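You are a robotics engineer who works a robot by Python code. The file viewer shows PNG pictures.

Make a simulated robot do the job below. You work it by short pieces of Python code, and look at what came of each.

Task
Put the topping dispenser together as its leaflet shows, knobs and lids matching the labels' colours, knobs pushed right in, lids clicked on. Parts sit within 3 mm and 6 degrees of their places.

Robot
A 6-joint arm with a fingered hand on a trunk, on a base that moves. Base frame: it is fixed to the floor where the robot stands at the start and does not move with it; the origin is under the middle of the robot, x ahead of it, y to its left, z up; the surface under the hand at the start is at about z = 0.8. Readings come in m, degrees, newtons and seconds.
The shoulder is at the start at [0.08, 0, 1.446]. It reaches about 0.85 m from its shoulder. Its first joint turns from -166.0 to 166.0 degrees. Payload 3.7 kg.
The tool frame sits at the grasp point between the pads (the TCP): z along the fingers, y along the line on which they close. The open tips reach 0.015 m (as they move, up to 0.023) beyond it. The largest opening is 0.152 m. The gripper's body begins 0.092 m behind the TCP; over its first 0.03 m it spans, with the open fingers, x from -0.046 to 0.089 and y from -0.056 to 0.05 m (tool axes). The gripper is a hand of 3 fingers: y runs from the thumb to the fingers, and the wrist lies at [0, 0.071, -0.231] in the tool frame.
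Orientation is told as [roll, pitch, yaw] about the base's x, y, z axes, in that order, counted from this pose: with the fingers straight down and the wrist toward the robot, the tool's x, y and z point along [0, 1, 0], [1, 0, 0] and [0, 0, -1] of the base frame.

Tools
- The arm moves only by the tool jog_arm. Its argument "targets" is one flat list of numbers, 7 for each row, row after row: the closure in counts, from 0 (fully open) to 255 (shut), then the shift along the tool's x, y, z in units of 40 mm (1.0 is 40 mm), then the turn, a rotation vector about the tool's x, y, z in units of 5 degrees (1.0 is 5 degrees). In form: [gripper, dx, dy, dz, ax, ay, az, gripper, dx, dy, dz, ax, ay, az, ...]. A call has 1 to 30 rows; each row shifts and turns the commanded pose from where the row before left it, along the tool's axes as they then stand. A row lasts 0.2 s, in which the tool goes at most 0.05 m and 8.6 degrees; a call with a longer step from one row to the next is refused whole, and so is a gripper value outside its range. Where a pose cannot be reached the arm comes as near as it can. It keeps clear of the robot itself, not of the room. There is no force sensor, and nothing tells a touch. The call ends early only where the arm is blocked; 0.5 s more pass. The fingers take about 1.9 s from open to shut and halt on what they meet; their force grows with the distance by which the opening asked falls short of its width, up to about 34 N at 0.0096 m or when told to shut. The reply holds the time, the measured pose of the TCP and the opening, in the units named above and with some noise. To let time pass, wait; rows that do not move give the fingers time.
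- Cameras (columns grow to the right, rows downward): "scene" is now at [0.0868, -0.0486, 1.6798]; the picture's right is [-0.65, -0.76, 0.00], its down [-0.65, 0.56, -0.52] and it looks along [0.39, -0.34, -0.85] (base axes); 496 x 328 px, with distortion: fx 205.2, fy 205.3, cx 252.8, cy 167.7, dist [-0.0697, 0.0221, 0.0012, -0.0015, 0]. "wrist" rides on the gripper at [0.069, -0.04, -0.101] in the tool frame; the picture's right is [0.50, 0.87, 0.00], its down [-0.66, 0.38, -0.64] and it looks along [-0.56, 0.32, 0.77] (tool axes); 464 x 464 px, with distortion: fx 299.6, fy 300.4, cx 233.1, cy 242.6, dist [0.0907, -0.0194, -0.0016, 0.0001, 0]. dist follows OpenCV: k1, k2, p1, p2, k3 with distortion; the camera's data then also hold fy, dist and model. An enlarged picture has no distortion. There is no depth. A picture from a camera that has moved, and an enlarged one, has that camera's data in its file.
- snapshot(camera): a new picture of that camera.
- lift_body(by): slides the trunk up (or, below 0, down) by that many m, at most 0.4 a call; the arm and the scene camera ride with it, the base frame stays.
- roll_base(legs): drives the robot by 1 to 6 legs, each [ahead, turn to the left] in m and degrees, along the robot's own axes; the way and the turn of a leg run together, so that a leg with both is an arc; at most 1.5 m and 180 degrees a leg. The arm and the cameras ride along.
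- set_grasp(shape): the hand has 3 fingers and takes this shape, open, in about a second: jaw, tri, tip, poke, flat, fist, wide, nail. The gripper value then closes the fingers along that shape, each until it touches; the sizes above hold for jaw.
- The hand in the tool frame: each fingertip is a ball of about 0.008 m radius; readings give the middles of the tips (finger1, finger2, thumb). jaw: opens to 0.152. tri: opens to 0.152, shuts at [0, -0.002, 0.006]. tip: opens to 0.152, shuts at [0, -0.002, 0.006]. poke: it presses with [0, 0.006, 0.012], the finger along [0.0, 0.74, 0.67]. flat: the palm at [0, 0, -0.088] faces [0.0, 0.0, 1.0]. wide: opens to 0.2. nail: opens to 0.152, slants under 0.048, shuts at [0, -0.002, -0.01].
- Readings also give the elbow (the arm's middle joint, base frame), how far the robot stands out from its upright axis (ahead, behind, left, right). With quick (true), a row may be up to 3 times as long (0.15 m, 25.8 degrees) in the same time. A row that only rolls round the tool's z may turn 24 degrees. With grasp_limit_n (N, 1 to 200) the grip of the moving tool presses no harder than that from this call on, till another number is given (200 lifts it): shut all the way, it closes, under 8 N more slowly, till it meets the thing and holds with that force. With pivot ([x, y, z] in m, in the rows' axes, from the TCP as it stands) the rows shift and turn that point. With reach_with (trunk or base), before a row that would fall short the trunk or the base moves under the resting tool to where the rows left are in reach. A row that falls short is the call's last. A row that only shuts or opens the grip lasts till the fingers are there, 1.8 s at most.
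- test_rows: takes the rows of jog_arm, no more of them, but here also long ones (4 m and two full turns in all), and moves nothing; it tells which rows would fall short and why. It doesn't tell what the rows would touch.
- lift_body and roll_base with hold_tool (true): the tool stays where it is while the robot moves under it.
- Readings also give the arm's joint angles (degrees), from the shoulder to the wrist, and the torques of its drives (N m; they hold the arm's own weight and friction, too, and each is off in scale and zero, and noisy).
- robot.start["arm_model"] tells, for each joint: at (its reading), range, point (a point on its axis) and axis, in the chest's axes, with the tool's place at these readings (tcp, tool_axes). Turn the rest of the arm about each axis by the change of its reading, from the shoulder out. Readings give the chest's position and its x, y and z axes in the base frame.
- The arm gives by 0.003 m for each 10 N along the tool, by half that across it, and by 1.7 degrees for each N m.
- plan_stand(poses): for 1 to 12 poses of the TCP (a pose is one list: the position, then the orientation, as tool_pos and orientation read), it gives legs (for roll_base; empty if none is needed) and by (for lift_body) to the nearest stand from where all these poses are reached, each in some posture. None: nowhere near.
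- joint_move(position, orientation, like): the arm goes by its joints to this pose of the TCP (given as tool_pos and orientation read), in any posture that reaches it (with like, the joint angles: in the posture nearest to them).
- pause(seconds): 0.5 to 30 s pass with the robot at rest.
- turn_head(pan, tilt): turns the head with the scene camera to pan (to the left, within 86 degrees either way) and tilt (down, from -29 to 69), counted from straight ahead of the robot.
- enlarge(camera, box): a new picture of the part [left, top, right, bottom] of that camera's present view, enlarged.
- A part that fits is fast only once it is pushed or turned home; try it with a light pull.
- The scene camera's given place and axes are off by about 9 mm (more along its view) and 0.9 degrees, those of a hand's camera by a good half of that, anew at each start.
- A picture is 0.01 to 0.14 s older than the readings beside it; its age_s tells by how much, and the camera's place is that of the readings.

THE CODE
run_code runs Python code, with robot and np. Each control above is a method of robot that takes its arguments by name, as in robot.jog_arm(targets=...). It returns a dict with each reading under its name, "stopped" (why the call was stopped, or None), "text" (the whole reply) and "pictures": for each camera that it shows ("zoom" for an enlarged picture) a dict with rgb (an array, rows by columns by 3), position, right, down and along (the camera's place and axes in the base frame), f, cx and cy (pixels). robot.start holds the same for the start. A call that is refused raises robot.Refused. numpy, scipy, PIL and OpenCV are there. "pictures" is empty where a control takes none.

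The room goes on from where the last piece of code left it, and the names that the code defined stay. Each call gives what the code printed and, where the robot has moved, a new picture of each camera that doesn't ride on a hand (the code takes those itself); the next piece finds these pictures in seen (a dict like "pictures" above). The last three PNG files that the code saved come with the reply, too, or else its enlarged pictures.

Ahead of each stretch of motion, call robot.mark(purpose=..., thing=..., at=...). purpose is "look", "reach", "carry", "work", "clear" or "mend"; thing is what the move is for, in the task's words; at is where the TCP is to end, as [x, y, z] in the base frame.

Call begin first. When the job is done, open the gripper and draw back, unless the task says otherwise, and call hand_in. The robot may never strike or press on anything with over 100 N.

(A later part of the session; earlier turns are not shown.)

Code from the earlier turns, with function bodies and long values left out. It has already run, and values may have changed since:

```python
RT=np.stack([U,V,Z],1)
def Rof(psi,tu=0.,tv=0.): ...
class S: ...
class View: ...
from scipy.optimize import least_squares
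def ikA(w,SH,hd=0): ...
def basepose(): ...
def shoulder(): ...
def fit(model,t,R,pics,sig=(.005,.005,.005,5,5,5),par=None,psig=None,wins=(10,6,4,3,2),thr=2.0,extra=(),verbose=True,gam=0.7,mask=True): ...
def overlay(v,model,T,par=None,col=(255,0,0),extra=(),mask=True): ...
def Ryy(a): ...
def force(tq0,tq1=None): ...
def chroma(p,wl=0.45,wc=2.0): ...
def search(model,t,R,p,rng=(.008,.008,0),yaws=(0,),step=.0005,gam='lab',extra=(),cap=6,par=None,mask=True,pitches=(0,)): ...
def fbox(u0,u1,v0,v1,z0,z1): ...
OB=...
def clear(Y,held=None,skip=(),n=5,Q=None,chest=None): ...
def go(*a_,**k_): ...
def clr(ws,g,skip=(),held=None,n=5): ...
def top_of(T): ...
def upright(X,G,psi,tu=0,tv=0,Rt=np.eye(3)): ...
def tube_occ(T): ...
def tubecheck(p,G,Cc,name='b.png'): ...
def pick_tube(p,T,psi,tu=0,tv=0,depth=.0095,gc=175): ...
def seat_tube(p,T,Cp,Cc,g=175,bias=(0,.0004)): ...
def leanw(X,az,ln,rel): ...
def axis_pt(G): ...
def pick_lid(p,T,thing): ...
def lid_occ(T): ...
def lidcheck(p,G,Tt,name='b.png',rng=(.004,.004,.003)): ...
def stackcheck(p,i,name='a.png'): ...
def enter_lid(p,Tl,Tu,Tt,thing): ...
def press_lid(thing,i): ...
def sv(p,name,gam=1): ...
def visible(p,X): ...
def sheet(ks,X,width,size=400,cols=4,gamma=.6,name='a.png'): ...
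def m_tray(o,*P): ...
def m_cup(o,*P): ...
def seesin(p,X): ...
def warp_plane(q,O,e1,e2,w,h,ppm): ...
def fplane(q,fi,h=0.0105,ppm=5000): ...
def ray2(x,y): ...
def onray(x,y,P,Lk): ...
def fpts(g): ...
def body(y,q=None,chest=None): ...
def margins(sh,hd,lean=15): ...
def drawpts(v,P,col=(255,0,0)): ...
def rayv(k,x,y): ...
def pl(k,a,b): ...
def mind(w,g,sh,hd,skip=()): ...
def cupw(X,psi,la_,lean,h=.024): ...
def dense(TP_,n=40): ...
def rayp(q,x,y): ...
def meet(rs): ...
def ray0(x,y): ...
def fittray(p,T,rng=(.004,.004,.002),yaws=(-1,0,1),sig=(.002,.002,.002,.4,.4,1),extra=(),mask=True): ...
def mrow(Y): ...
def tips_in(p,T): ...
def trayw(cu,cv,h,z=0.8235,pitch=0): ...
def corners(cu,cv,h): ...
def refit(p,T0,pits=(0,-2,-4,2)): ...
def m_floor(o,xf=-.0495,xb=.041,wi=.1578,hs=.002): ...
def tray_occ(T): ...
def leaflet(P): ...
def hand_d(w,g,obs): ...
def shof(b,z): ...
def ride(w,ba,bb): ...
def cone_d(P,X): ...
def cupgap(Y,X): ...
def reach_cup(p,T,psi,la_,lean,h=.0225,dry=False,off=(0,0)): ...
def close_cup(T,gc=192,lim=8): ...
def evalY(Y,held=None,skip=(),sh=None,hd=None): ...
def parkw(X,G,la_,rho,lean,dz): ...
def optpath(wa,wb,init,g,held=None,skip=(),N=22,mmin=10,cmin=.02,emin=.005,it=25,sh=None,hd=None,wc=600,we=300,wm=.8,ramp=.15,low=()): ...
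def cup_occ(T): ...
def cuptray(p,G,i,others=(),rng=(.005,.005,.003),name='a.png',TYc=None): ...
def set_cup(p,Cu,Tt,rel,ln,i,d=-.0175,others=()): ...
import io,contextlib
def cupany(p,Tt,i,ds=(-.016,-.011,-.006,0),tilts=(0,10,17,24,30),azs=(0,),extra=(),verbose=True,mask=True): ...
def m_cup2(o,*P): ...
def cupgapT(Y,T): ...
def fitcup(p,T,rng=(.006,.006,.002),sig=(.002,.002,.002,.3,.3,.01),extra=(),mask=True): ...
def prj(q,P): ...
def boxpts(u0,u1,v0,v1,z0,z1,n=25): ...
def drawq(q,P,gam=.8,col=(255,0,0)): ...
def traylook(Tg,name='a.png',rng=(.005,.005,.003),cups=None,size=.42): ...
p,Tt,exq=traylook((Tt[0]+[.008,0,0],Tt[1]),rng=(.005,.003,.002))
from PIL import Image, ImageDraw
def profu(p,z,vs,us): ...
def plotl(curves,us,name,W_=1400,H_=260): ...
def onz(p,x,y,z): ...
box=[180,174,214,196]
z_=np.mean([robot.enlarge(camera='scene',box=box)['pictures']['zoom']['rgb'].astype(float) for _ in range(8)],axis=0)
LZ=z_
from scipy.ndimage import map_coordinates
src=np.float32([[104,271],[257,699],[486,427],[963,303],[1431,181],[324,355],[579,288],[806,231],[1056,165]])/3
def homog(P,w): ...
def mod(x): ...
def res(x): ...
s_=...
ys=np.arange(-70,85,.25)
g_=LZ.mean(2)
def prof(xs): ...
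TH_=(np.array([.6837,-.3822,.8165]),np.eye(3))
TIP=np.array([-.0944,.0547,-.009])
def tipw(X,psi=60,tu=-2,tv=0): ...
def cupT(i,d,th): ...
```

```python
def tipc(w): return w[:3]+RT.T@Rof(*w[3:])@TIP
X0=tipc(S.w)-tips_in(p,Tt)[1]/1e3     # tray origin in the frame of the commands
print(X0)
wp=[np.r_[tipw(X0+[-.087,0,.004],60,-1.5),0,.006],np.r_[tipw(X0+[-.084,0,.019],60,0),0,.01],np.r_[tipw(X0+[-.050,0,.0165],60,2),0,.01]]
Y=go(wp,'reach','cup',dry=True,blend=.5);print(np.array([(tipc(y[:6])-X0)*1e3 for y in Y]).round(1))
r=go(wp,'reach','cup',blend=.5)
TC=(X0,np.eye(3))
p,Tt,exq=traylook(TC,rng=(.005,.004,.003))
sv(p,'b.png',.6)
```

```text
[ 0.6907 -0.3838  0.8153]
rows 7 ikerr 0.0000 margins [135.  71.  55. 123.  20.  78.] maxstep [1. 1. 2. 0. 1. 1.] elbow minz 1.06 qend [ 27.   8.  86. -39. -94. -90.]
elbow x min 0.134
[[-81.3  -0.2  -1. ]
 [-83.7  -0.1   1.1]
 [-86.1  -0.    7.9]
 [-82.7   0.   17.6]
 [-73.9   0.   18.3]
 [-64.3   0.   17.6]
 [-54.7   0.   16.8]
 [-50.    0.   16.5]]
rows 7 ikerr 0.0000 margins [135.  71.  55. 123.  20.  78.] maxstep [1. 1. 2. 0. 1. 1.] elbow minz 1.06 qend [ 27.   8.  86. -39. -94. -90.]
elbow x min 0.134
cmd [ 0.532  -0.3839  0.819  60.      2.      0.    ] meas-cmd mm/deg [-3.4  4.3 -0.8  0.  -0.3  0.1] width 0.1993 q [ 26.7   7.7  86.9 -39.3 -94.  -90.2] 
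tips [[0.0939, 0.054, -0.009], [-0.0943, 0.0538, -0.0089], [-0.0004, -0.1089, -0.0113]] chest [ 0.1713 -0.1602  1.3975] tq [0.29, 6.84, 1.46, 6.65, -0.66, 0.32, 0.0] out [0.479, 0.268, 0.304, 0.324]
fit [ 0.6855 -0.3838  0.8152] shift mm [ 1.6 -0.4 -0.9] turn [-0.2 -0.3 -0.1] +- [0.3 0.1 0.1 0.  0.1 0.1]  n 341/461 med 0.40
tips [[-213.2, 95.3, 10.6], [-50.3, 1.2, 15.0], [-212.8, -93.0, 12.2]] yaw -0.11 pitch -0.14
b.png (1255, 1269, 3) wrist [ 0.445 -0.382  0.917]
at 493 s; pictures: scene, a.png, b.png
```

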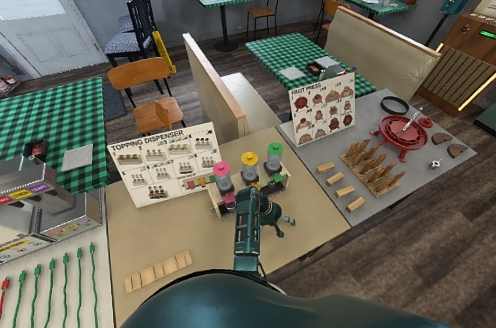

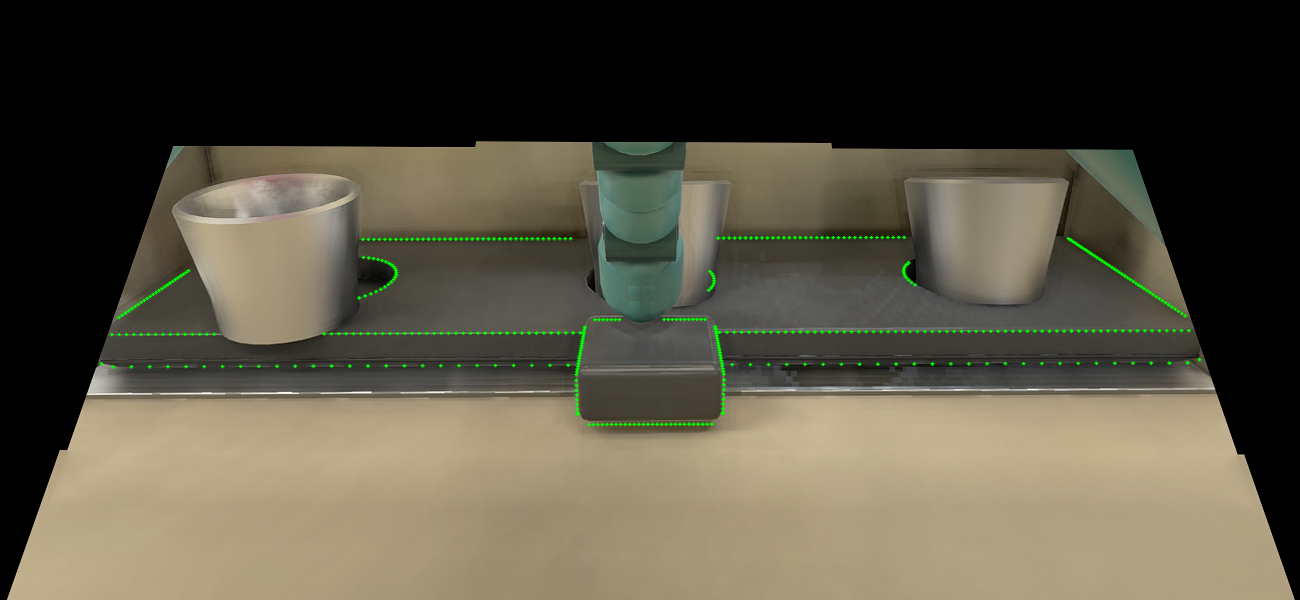

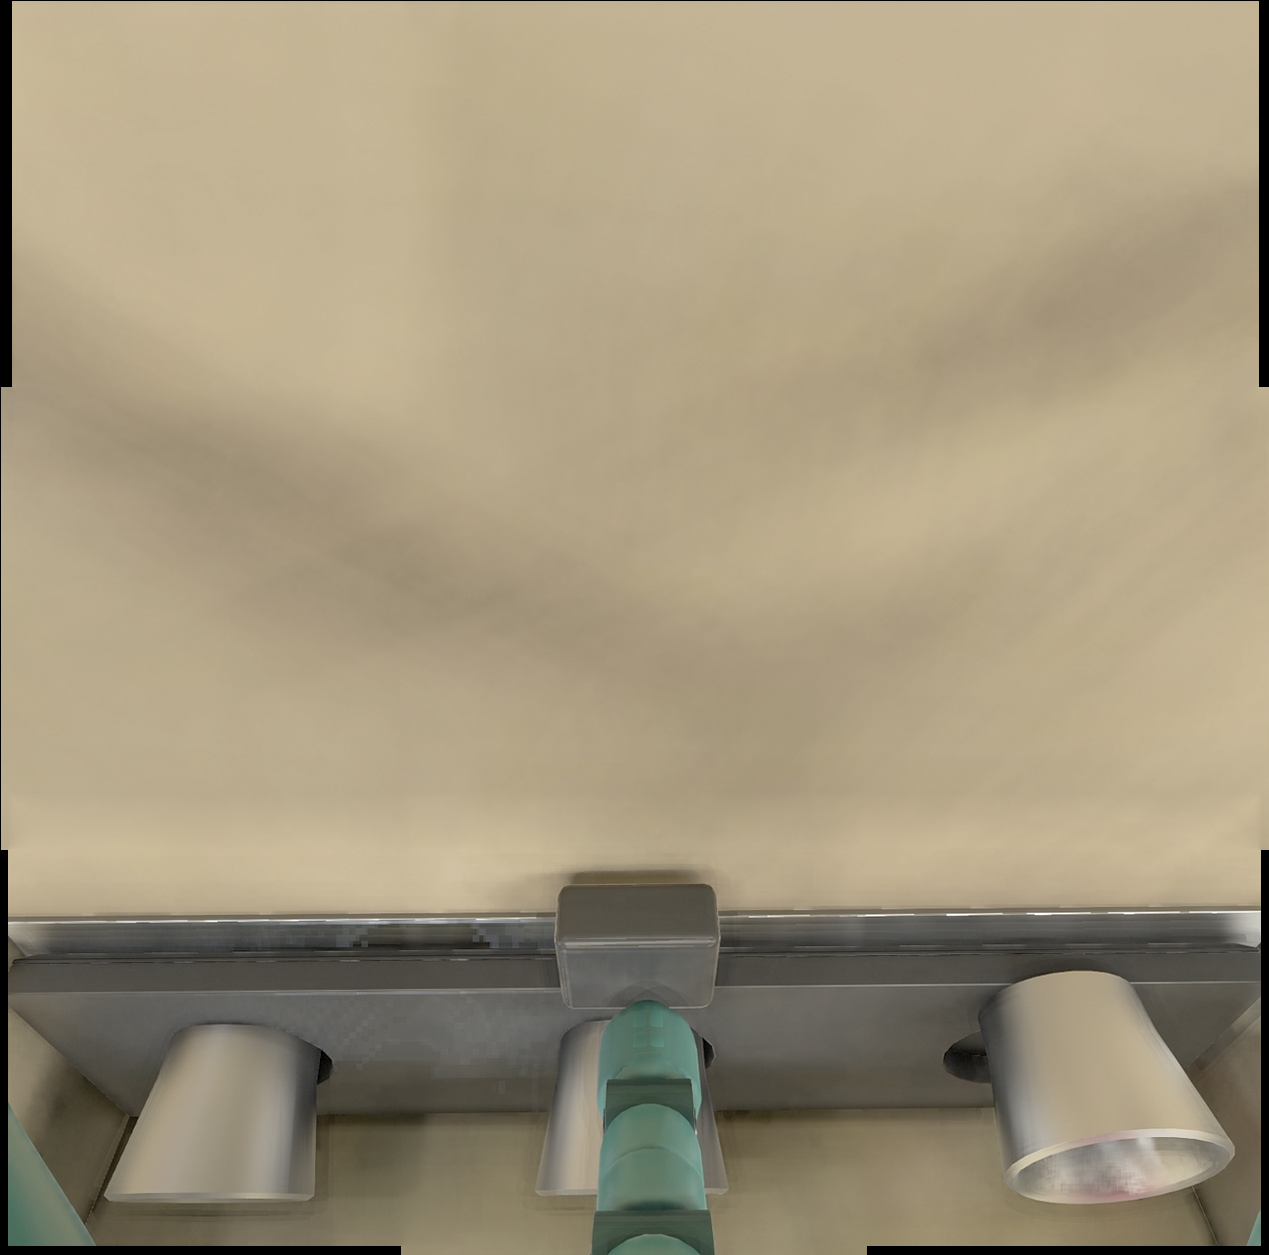

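```python
def cupsfit(p,Tt,idx,name='a.png',**kw):
    out={};v=View(p,Tt[0]+[0,.105*(1-idx[0]) if len(idx)==1 else 0,.012],.14 if len(idx)==1 else .36,size=900 if len(idx)==1 else 1400,gamma=.7)
    for i in idx:
        out[i]=cupany(p,Tt,i,**kw);v=overlay(v,m_cup,out[i][0])
    overlay(v,m_tray,Tt,col=(0,255,0),extra=[o for i in idx for o in cup_occ(out[i][0])]).save(name)
    if len(idx)>1: Image.open(name).crop((0,480,1400,950)).save(name)
    return out
tocc=[('box',Tt[0]+[-.031,0,-.0052],[.009,.156,.005]),('box',Tt[0]+[-.056,0,-.002],[.016,.018,.0068])]
o=cupsfit(p,Tt,[1,2],ds=(-.019,-.016),tilts=(18,22))
o0=cupany(p,Tt,0,ds=(-.027,),tilts=(0,))
print(tips_in(p,o[1][0])[1])
```

```text
fit [ 0.6731 -0.3856  0.814 ] shift mm [ 0.6  0.1 -0.1] turn [-0.2 -0.9  0. ] +- [1.1 0.2 0.4 0.4 0.5 0. ]  n 124/193 med 0.25
cup 1 foot - recess (mm) [-12.4  -1.9  -1.2] lean [17.1  0.2]
fit [ 0.6744 -0.4872  0.8142] shift mm [ 3.1 -0.4 -1.2] turn [ 1.2 -1.3 -0. ] +- [0.9 0.5 0.3 0.3 0.3 0. ]  n 154/229 med 0.48
cup 2 foot - recess (mm) [-10.9   1.6  -1.4] lean [16.7 -1.2]
fit [ 0.6557 -0.2794  0.8165] shift mm [-1.  -0.6  0.7] turn [ 0.2 -0.5  0. ] +- [0.7 0.4 0.2 0.3 0.2 0. ]  n 182/228 med 0.33
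cup 0 foot - recess (mm) [-30.   -0.6   1.7] lean [-0.5 -0.2]
[-41.    3.    4.4]
at 493 s; pictures: a.png
```

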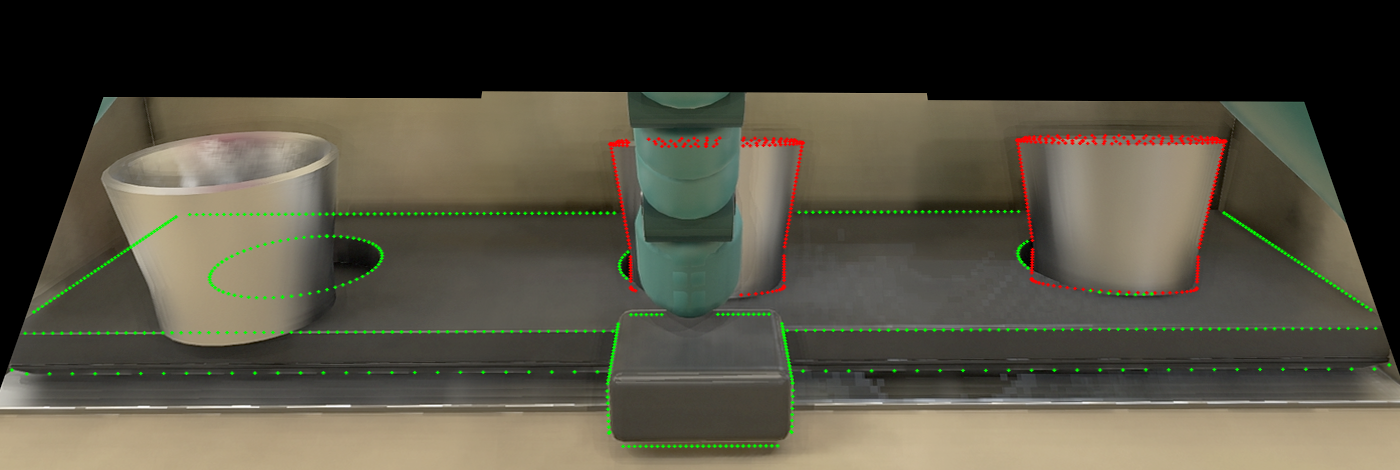

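```python
X0=tipc(S.w)-tips_in(p,Tt)[1]/1e3-[0,.0008,0];print(X0);tq=S.r['joint torques']
wp=[np.r_[tipw(X0+[-.043,-.002,.0148],60,2),0,.004],np.r_[tipw(X0+[-.037,-.002,.014],60,2),0,.003],np.r_[tipw(X0+[-.0285,-.0015,.011],60,2),0,.002]]
r=go(wp,'work','cup',blend=.4);print(force(tq))
TC=(X0,np.eye(3))
p,Tt,exq=traylook(TC,name='c.png',rng=(.004,.004,.003),cups=[(-.027,.105,0,0),(-.003,0,-.004,12),(-.013,-.105,-.0024,17)])
o=cupsfit(p,Tt,[1],ds=(-.003,0),tilts=(0,6,12,18))
```

```text
[ 0.691  -0.3858  0.8168]
rows 10 ikerr 0.0000 margins [137.  75.  61. 125.  21.  82.] maxstep [0. 1. 1. 0. 0. 0.] elbow minz 1.06 qend [ 26.  12.  80. -39. -93. -88.]
elbow x min 0.155
cmd [ 0.5538 -0.3874  0.815  60.      2.      0.    ] meas-cmd mm/deg [-4.2  3.2  1.  -0.1 -0.3  0.1] width 0.1992 q [ 25.7  11.4  81.3 -39.2 -93.2 -88.1] 
tips [[0.0939, 0.054, -0.009], [-0.0943, 0.0538, -0.0089], [-0.0004, -0.1089, -0.0113]] chest [ 0.1712 -0.1601  1.3975] tq [-0.47, 7.67, 1.58, 6.16, -0.78, 0.35, 0.1] out [0.5, 0.268, 0.304, 0.328]
[-0.9  0.1  0.6]
fit [ 0.6843 -0.3835  0.8155] shift mm [ 0.1 -0.2 -0.3] turn [-0.1  0.  -0. ] +- [0.4 0.1 0.2 0.1 0.1 0.1]  n 348/442 med 0.45
tips [[-191.2, 91.3, 6.4], [-28.4, -2.9, 11.8], [-191.0, -96.9, 8.3]] yaw -0.04 pitch -0.49
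fit [ 0.6824 -0.3845  0.8117] shift mm [-0.9 -0.1  0.3] turn [-0.7 -0.7  0. ] +- [1.3 0.2 0.4 0.4 0.6 0. ]  n 116/174 med 0.53
cup 1 foot - recess (mm) [-1.9 -1.1 -3.8] lean [17.3  0.6]
at 495 s; pictures: scene, c.png, a.png
```

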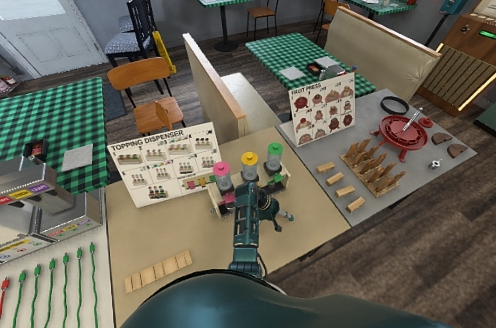

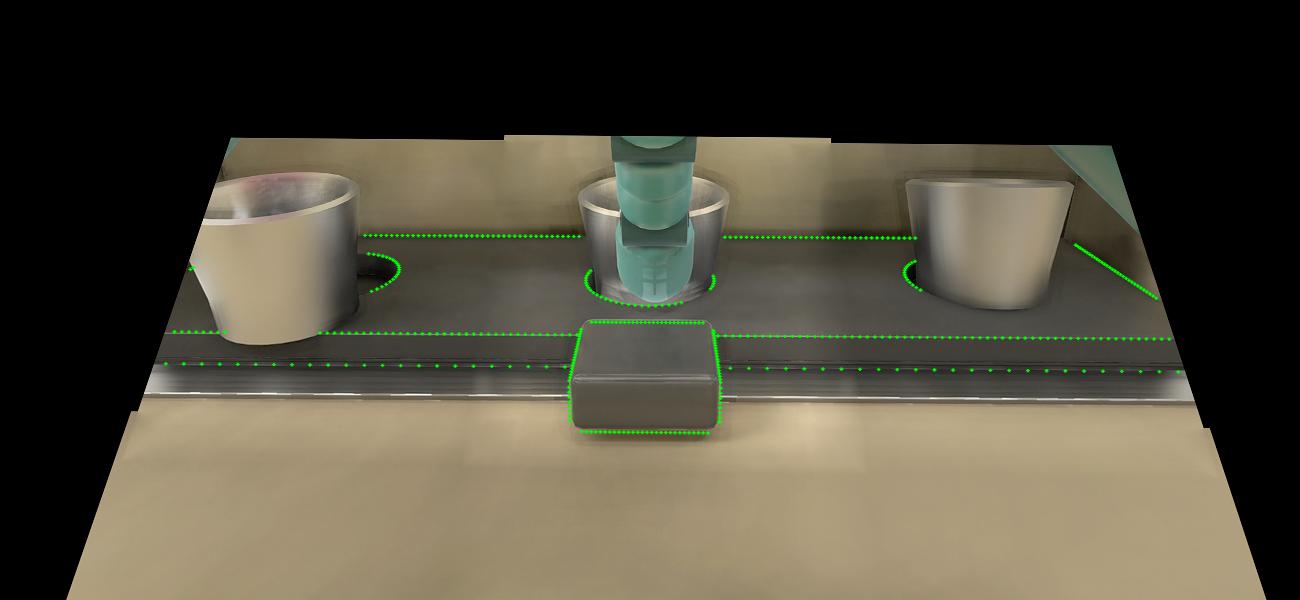

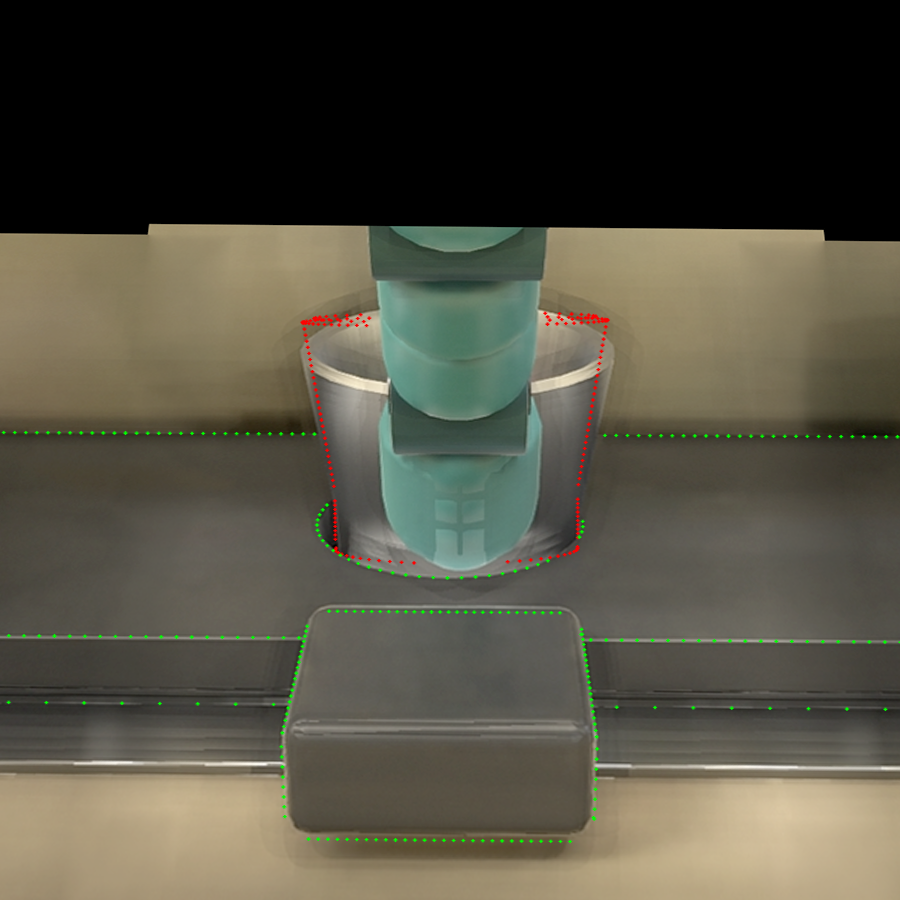

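```python
def m_cupS(o,*P):
    cs,occ=m_cup(o,*P)
    return cs,occ+[('cyl',np.array([0,0,.002]),np.array([0,0,1.]),.0225,.0075)]
def seated(p,Tt,i,name=None,tilts=(0,),ds=(0,),z0=-.008):
    chroma(p,wl=1.2,wc=2.0);res=[]
    ex=[('box',Tt[0]+[0,0,-.005],[.04,.156,.0052])]
    for tl in tilts:
      for d in ds:
        R=Tt[1]@Ryy(tl);X=Tt[0]+Tt[1]@[d,.105*(1-i),z0+.0191*np.sin(np.radians(abs(tl)))];s=io.StringIO()
        with contextlib.redirect_stdout(s):
            T=search(m_cup,X,R,p,(.003,.003,.002),step=.0007,extra=ex);T=fit(m_cup,*T,p,wins=(6,4,3,2),sig=(.002,.003,.002,4,4,.01),gam='lab',extra=ex)
        t=s.getvalue();n=t.split(' n ')[1].split()[0].split('/');res.append((int(n[0])/int(n[1]),T,t.strip()))
    b=max(res,key=lambda x:x[0]);T=b[1];rel=Tt[1].T@(T[0]-Tt[0])-[0,.105*(1-i),0];ln=np.degrees(np.arcsin((Tt[1].T@T[1])[:2,2]))
    print(b[2]);print('cup %d foot - recess (mm)'%i,(rel*1e3).round(1),'lean',ln.round(1))
    if name: overlay(overlay(View(p,Tt[0]+[0,.105*(1-i),.012],.10,size=800,gamma=.7),m_cup,T,extra=ex),m_tray,Tt,col=(0,255,0),extra=cup_occ(T)).save(name)
    return T,rel,ln
C1=seated(p,Tt,1,'a.png')
print(tips_in(p,C1[0])[1])
```

```text
fit [ 0.6835 -0.3847  0.809 ] shift mm [ 0.1 -0.4 -0. ] turn [-0.1 -0.6  0. ] +- [1.  0.2 0.3 0.3 0.4 0. ]  n 112/148 med 0.32
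cup 1 foot - recess (mm) [-0.8 -1.3 -6.5] lean [-0.6  0.1]
[-27.4  -1.7  18.6]
at 495 s; pictures: a.png
```

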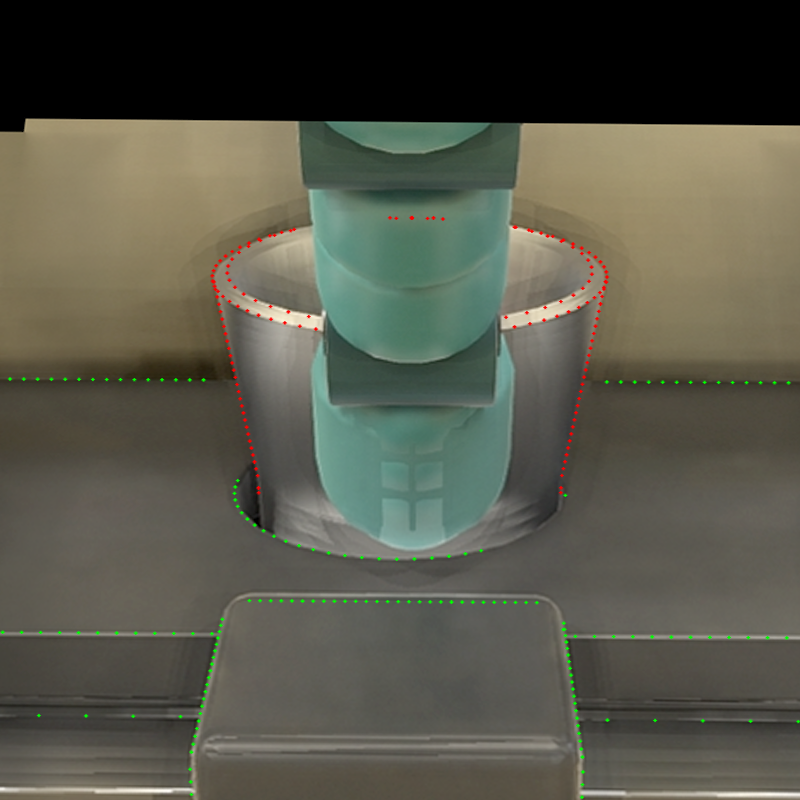

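```python
X0=tipc(S.w)-tips_in(p,Tt)[1]/1e3;X0=(X0+TC[0])/2;print(X0)
wp=[np.r_[tipw(X0+[-.042,-.003,.018],60,2),0,.008],np.r_[tipw(X0+[-.055,-.045,.019],60,2),0,.025],np.r_[tipw(X0+[-.052,-.1035,.0155],60,2),0,.02]]
Y=go(wp,'reach','cup',dry=True,blend=.5);print(np.array([(tipc(y[:6])-X0)*1e3 for y in Y]).round(1))
Ym=np.array(Y)+np.r_[TH_[0]-X0,0,0,0,0];print(cupgapT(Ym,cupT(1,0,0)),cupgapT(Ym,cupT(2,-.013,17)));clear(Ym,n=5)
r=go(wp,'reach','cup',blend=.5)
TC=(X0,np.eye(3))
p,Tt,exq=traylook(TC,name='c.png',rng=(.005,.005,.003),cups=[(-.027,.105,0,0),(0,0,-.008,0),(-.013,-.105,-.0024,17)])
o=cupsfit(p,Tt,[2],ds=(-.013,),tilts=(17,))
C1=seated(p,Tt,1,'b.png')
```

```text
[ 0.6909 -0.3851  0.8164]
rows 8 ikerr 0.0000 margins [124.  76.  63. 125.  22.  75.] maxstep [4. 2. 4. 0. 2. 3.] elbow minz 1.07 qend [ 40.  19.  71. -38. -82. -97.]
elbow x min 0.164
[[ -28.4   -2.2   11.4]
 [ -31.7   -2.4   13. ]
 [ -38.5   -2.8   16.3]
 [ -45.4  -13.9   18.3]
 [ -52.3  -36.5   18.8]
 [ -54.4  -56.8   18.3]
 [ -53.4  -75.7   17.2]
 [ -52.5  -94.5   16. ]
 [ -52.  -103.5   15.5]]
[-1.0, 1.9, 8.0, 16.5, 32.5, 47.3, 61.3, 76.8, 84.5] [74.2, 74.9, 76.8, 69.1, 52.7, 38.1, 25.3, 16.5, 14.7]
clear: ['tray/finger 3@0', 'handle/finger 3@2', 'table/finger 8@0', 'top/finger 19@0', 'k1/palm 27@0']
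rows 8 ikerr 0.0000 margins [124.  76.  63. 125.  22.  75.] maxstep [4. 2. 4. 0. 2. 3.] elbow minz 1.07 qend [ 40.  19.  71. -38. -82. -97.]
elbow x min 0.164
cmd [ 0.5302 -0.4887  0.8191 60.      2.      0.    ] meas-cmd mm/deg [-4.   1.7  2.   0.  -0.3  0.2] width 0.1989 q [ 40.4  18.5  71.9 -38.4 -82.1 -98.2] 
tips [[0.0939, 0.054, -0.009], [-0.093, 0.0544, -0.0081], [-0.0004, -0.1089, -0.0113]] chest [ 0.1713 -0.16    1.3975] tq [0.17, 8.98, 2.02, 6.26, -0.88, 0.4, 0.02] out [0.478, 0.268, 0.304, 0.431]
fit [ 0.6844 -0.3831  0.8168] shift mm [ 1.6  1.2 -0.7] turn [-0.2  0.3 -0.6] +- [0.5 0.1 0.2 0.1 0.2 0.2]  n 298/384 med 0.43
tips [[-214.2, -13.1, 10.0], [-51.3, -104.6, 15.2], [-212.2, -201.3, 11.6]] yaw -0.56 pitch -0.60
fit [ 0.6734 -0.4889  0.8156] shift mm [ 0.1  0.  -0.1] turn [-0.5  1.3  0. ] +- [1.  0.2 0.3 0.4 0.6 0. ]  n 119/209 med 0.32
cup 2 foot - recess (mm) [-9.9 -1.  -1.5] lean [18.3  0.5]
fit [ 0.6825 -0.3857  0.8105] shift mm [-0.2 -0.3  0.2] turn [ 0.2 -1.   0. ] +- [1.  0.5 0.3 0.3 0.3 0. ]  n 152/183 med 0.29
cup 1 foot - recess (mm) [-1.8 -2.7 -6.3] lean [-1.  -0.2]
at 497 s; pictures: scene, c.png, a.png, b.png
```

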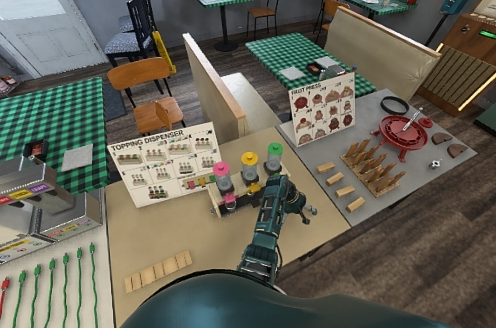

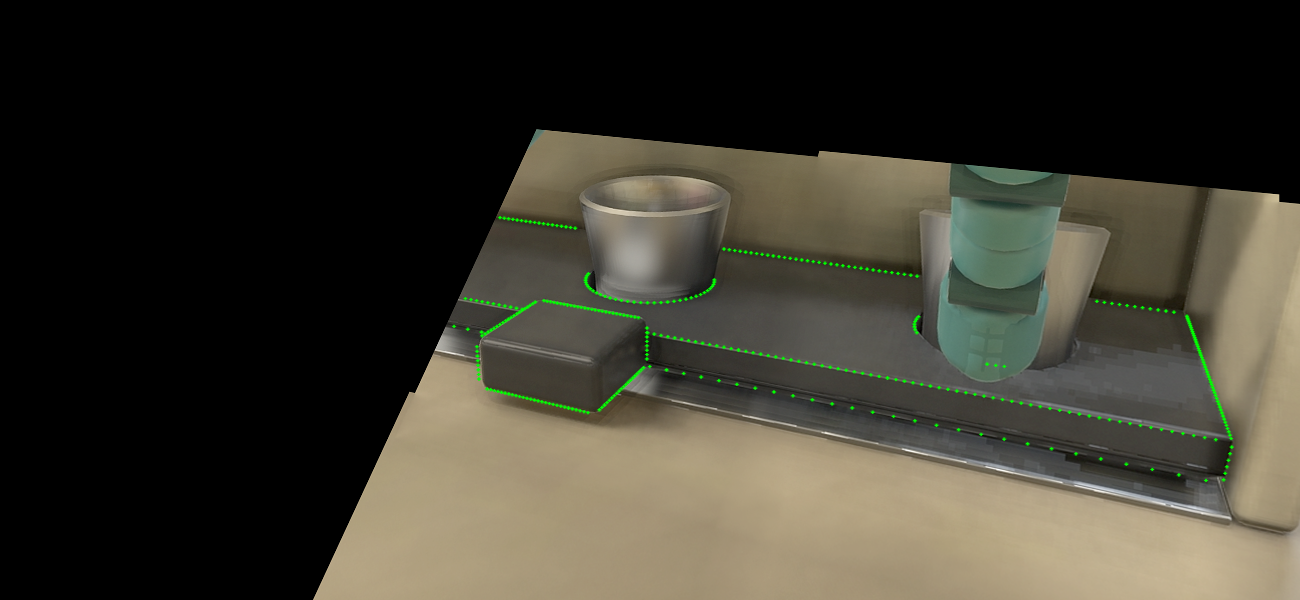

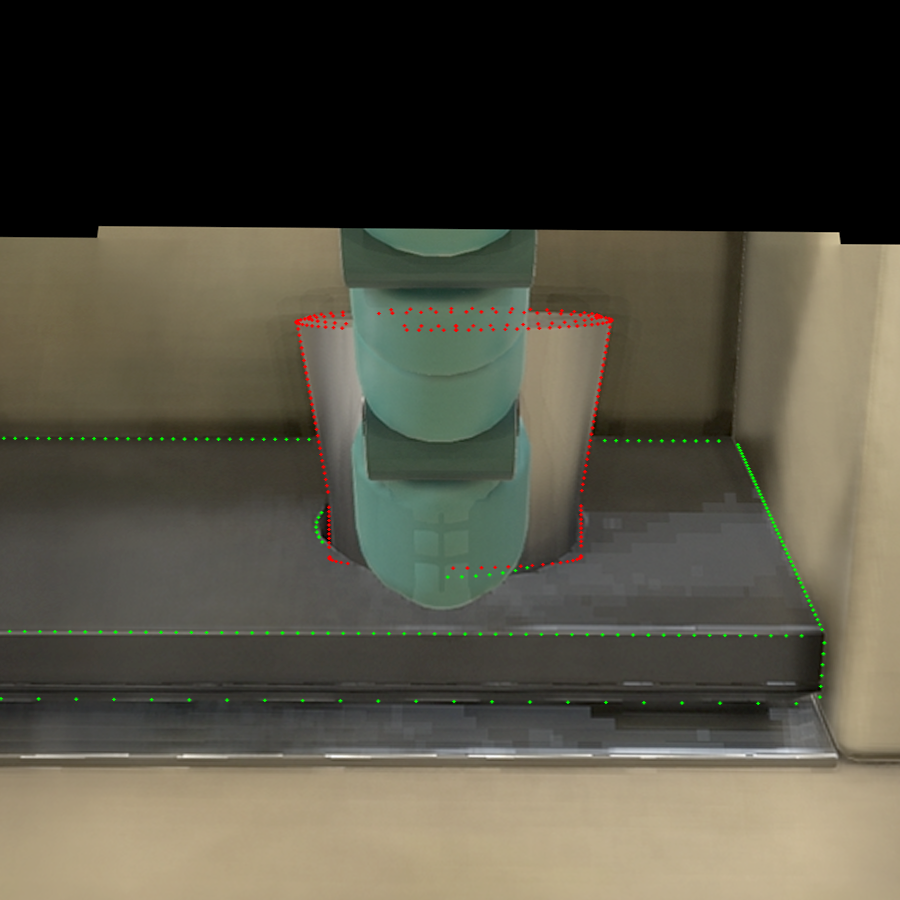

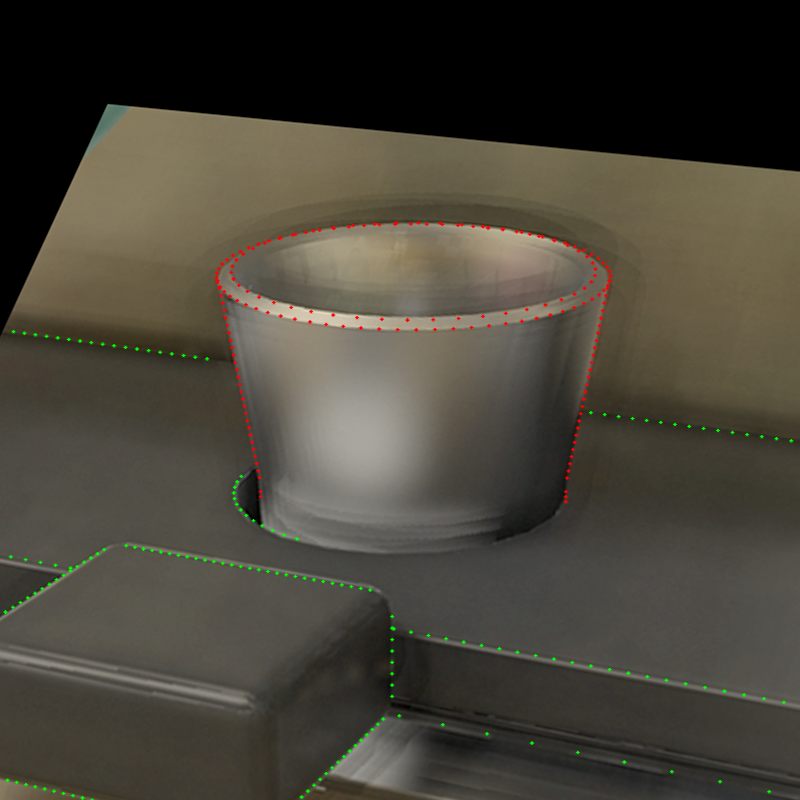

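```python
tp=np.array([-.0515,.0011,.0152]);X2=tipc(S.w)-tp;tq=S.r['joint torques']
wp=[np.r_[tipw(X2+[-.042,-.001,.0142],60,2),0,.005],np.r_[tipw(X2+[-.037,-.001,.0133],60,2),0,.003],np.r_[tipw(X2+[-.0298,-.0006,.0107],60,2),0,.002]]
r=go(wp,'work','cup',blend=.4);print(force(tq))
TC=(X2+[0,.105,0],np.eye(3))
p,Tt,exq=traylook(TC,name='c.png',rng=(.004,.004,.003),cups=[(-.027,.105,0,0),(0,0,-.008,0),(0,-.105,-.008,0)])
C2=seated(p,Tt,2,'a.png')
```

```text
rows 9 ikerr 0.0000 margins [124.  85.  62. 125.  33.  75.] maxstep [0. 1. 1. 0. 0. 1.] elbow minz 1.09 qend [ 38.  23.  64. -39. -80. -94.]
elbow x min 0.190
cmd [ 0.5519 -0.4904  0.8146 60.      2.      0.    ] meas-cmd mm/deg [-4.4  2.9  1.3  0.  -0.3  0.1] width 0.1989 q [ 38.5  22.   65.1 -38.9 -80.7 -94.6] 
tips [[0.0939, 0.054, -0.009], [-0.093, 0.0544, -0.0081], [-0.0004, -0.1089, -0.0113]] chest [ 0.1713 -0.1602  1.3975] tq [-0.04, 10.32, 1.87, 6.02, -0.76, 0.25, 0.04] out [0.5, 0.268, 0.304, 0.431]
[-0.4 -0.7 -1.5]
fit [ 0.6842 -0.3845  0.8156] shift mm [ 0.7  0.4 -0.3] turn [-0.1  0.1 -0.5] +- [0.4 0.1 0.2 0.1 0.1 0.2]  n 308/372 med 0.41
tips [[-192.9, -13.2, 4.7], [-30.2, -105.0, 9.5], [-191.2, -201.5, 6.6]] yaw -0.46 pitch -0.60
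fit [ 0.6863 -0.4901  0.8087] shift mm [0.5 0.3 0.1] turn [ 0.1  1.7 -0. ] +- [1.3 0.4 0.5 0.8 1.2 0. ]  n 71/154 med 0.63
cup 2 foot - recess (mm) [ 3.1 -0.6 -7. ] lean [ 1.7 -0.1]
at 499 s; pictures: scene, c.png, a.png
```

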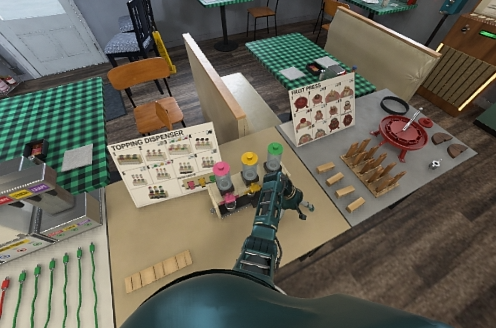

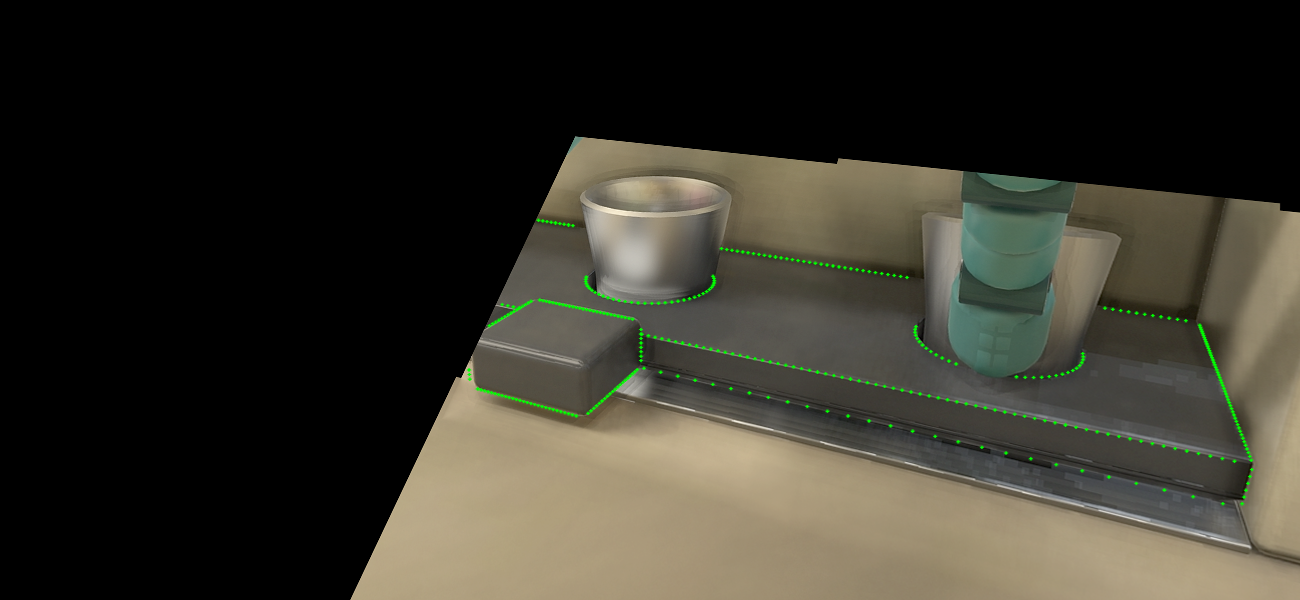

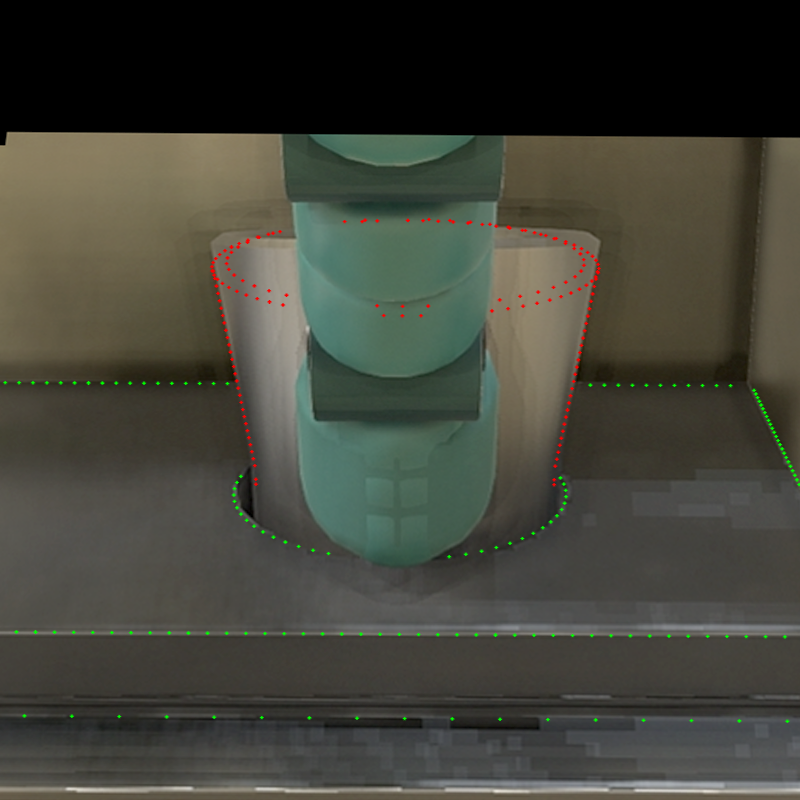

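```python
w=S.w.copy()
r=go([np.r_[w+[.002,0,.0005,0,0,0],0,.001]],'work','cup');print(force(tq))
p,Tt,exq=traylook(TC,name='c.png',rng=(.004,.004,.003),cups=[(-.027,.105,0,0),(0,0,-.008,0),(0,-.105,-.008,0)])
C2=seated(p,Tt,2,'a.png',tilts=(0,13))
```

```text
rows 5 ikerr 0.0000 margins [126.  89.  62. 125.  35.  78.] maxstep [0. 0. 0. 0. 0. 0.] elbow minz 1.10 qend [ 38.  23.  64. -39. -80. -94.]
elbow x min 0.209
cmd [ 0.5539 -0.4904  0.8151 60.      2.      0.    ] meas-cmd mm/deg [-5.7  3.3  1.5  0.  -0.3  0. ] width 0.1989 q [ 38.4  22.1  65.3 -38.9 -81.  -94.6] 
tips [[0.0939, 0.054, -0.009], [-0.093, 0.0544, -0.0081], [-0.0004, -0.1089, -0.0113]] chest [ 0.1712 -0.1602  1.3975] tq [0.87, 9.65, 1.22, 6.41, -0.71, 0.15, 0.01] out [0.501, 0.268, 0.304, 0.431]
[ 0.4 -0.2 -1.4]
fit [ 0.6844 -0.3834  0.816 ] shift mm [ 1.2  0.2 -0.5] turn [-0.1  0.1 -0.4] +- [0.4 0.1 0.2 0.1 0.1 0.2]  n 318/379 med 0.40
tips [[-191.5, -13.0, 6.1], [-28.8, -104.8, 11.0], [-189.9, -201.2, 7.9]] yaw -0.47 pitch -0.49
fit [ 0.6823 -0.4895  0.8132] shift mm [-2.4 -0.2  0.5] turn [-0.2  0.1  0. ] +- [1.4 0.2 0.4 0.4 0.6 0. ]  n 86/182 med 0.65
cup 2 foot - recess (mm) [-1.2 -1.1 -3.1] lean [13.1  0.2]
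at 501 s; pictures: scene, c.png, a.png
```

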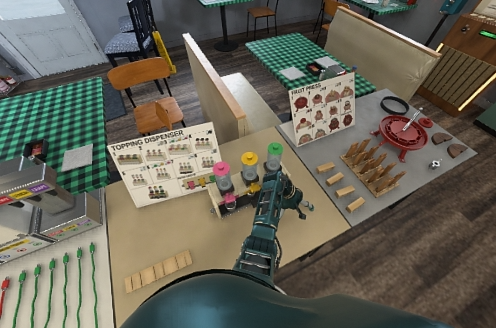

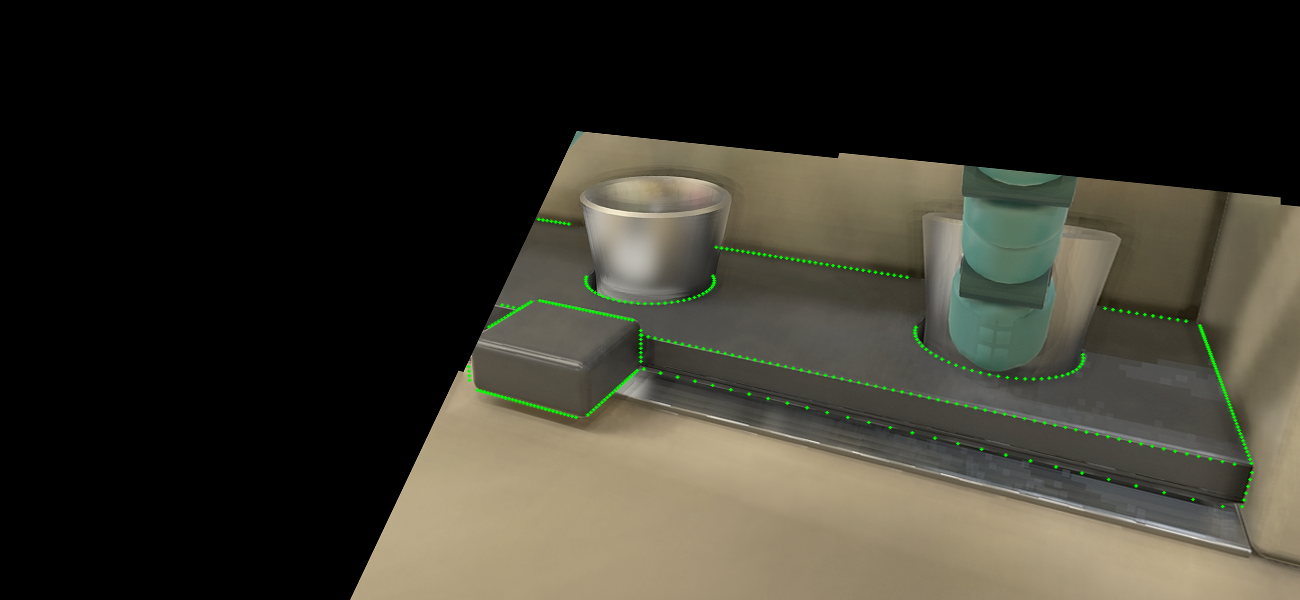

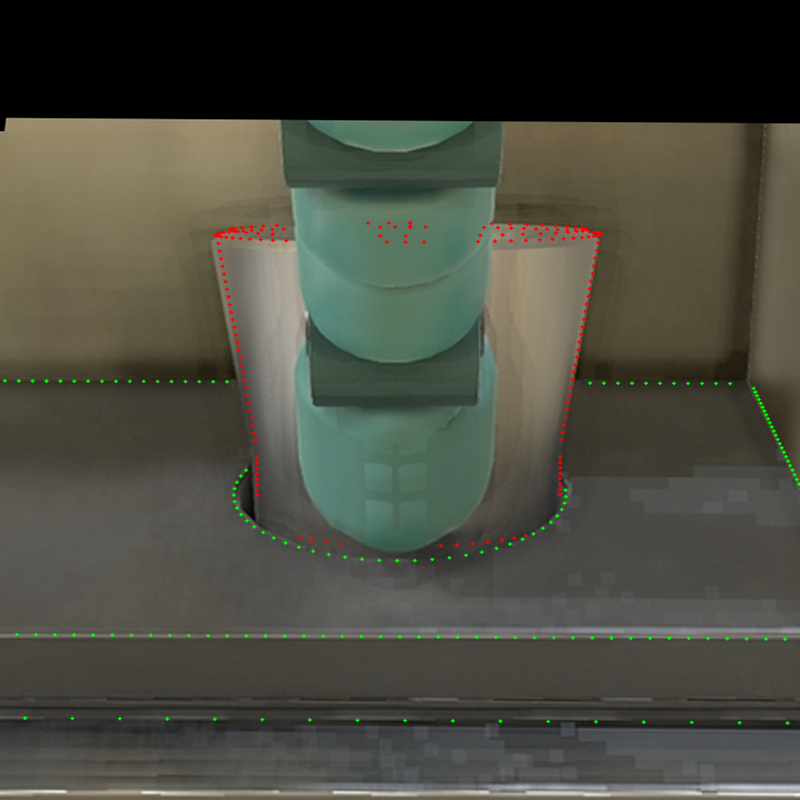

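```python
w=S.w.copy()
r=go([np.r_[w+[.002,0,-.0006,0,0,0],0,.001]],'work','cup');print(force(tq))
p,Tt,exq=traylook(TC,name='c.png',rng=(.004,.004,.003),cups=[(-.027,.105,0,0),(0,0,-.008,0),(0,-.105,-.008,0)])
C2=seated(p,Tt,2,'a.png',tilts=(0,13))
```

```text
rows 5 ikerr 0.0000 margins [126.  89.  61. 125.  35.  78.] maxstep [0. 0. 0. 0. 0. 0.] elbow minz 1.10 qend [ 38.  23.  63. -39. -80. -93.]
elbow x min 0.210
cmd [ 0.5559 -0.4904  0.8145 60.      2.      0.    ] meas-cmd mm/deg [-4.4  2.5  0.8  0.  -0.3  0. ] width 0.199 q [ 38.2  22.5  64.2 -39.  -80.7 -94.1] 
tips [[0.0939, 0.054, -0.009], [-0.093, 0.0544, -0.0081], [-0.0004, -0.1089, -0.0113]] chest [ 0.1712 -0.1602  1.3975] tq [-0.28, 9.65, 1.52, 6.65, -0.64, 0.46, 0.05] out [0.503, 0.268, 0.304, 0.431]
[-0.9 -0.9 -1.3]
fit [ 0.6836 -0.3826  0.816 ] shift mm [ 1.3  0.3 -0.4] turn [-0.2  0.1 -0.4] +- [0.4 0.1 0.2 0.1 0.1 0.2]  n 304/366 med 0.41
tips [[-189.5, -13.1, 4.7], [-26.8, -104.9, 9.5], [-187.9, -201.3, 6.5]] yaw -0.38 pitch -0.46
fit [ 0.683  -0.4888  0.8099] shift mm [-0.3 -0.3  0. ] turn [-0.  -0.7  0. ] +- [1.  0.2 0.3 0.4 0.4 0. ]  n 110/160 med 0.29
cup 2 foot - recess (mm) [ 0.2 -1.2 -6.5] lean [-0.7  0. ]
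at 502 s; pictures: scene, c.png, a.png
```

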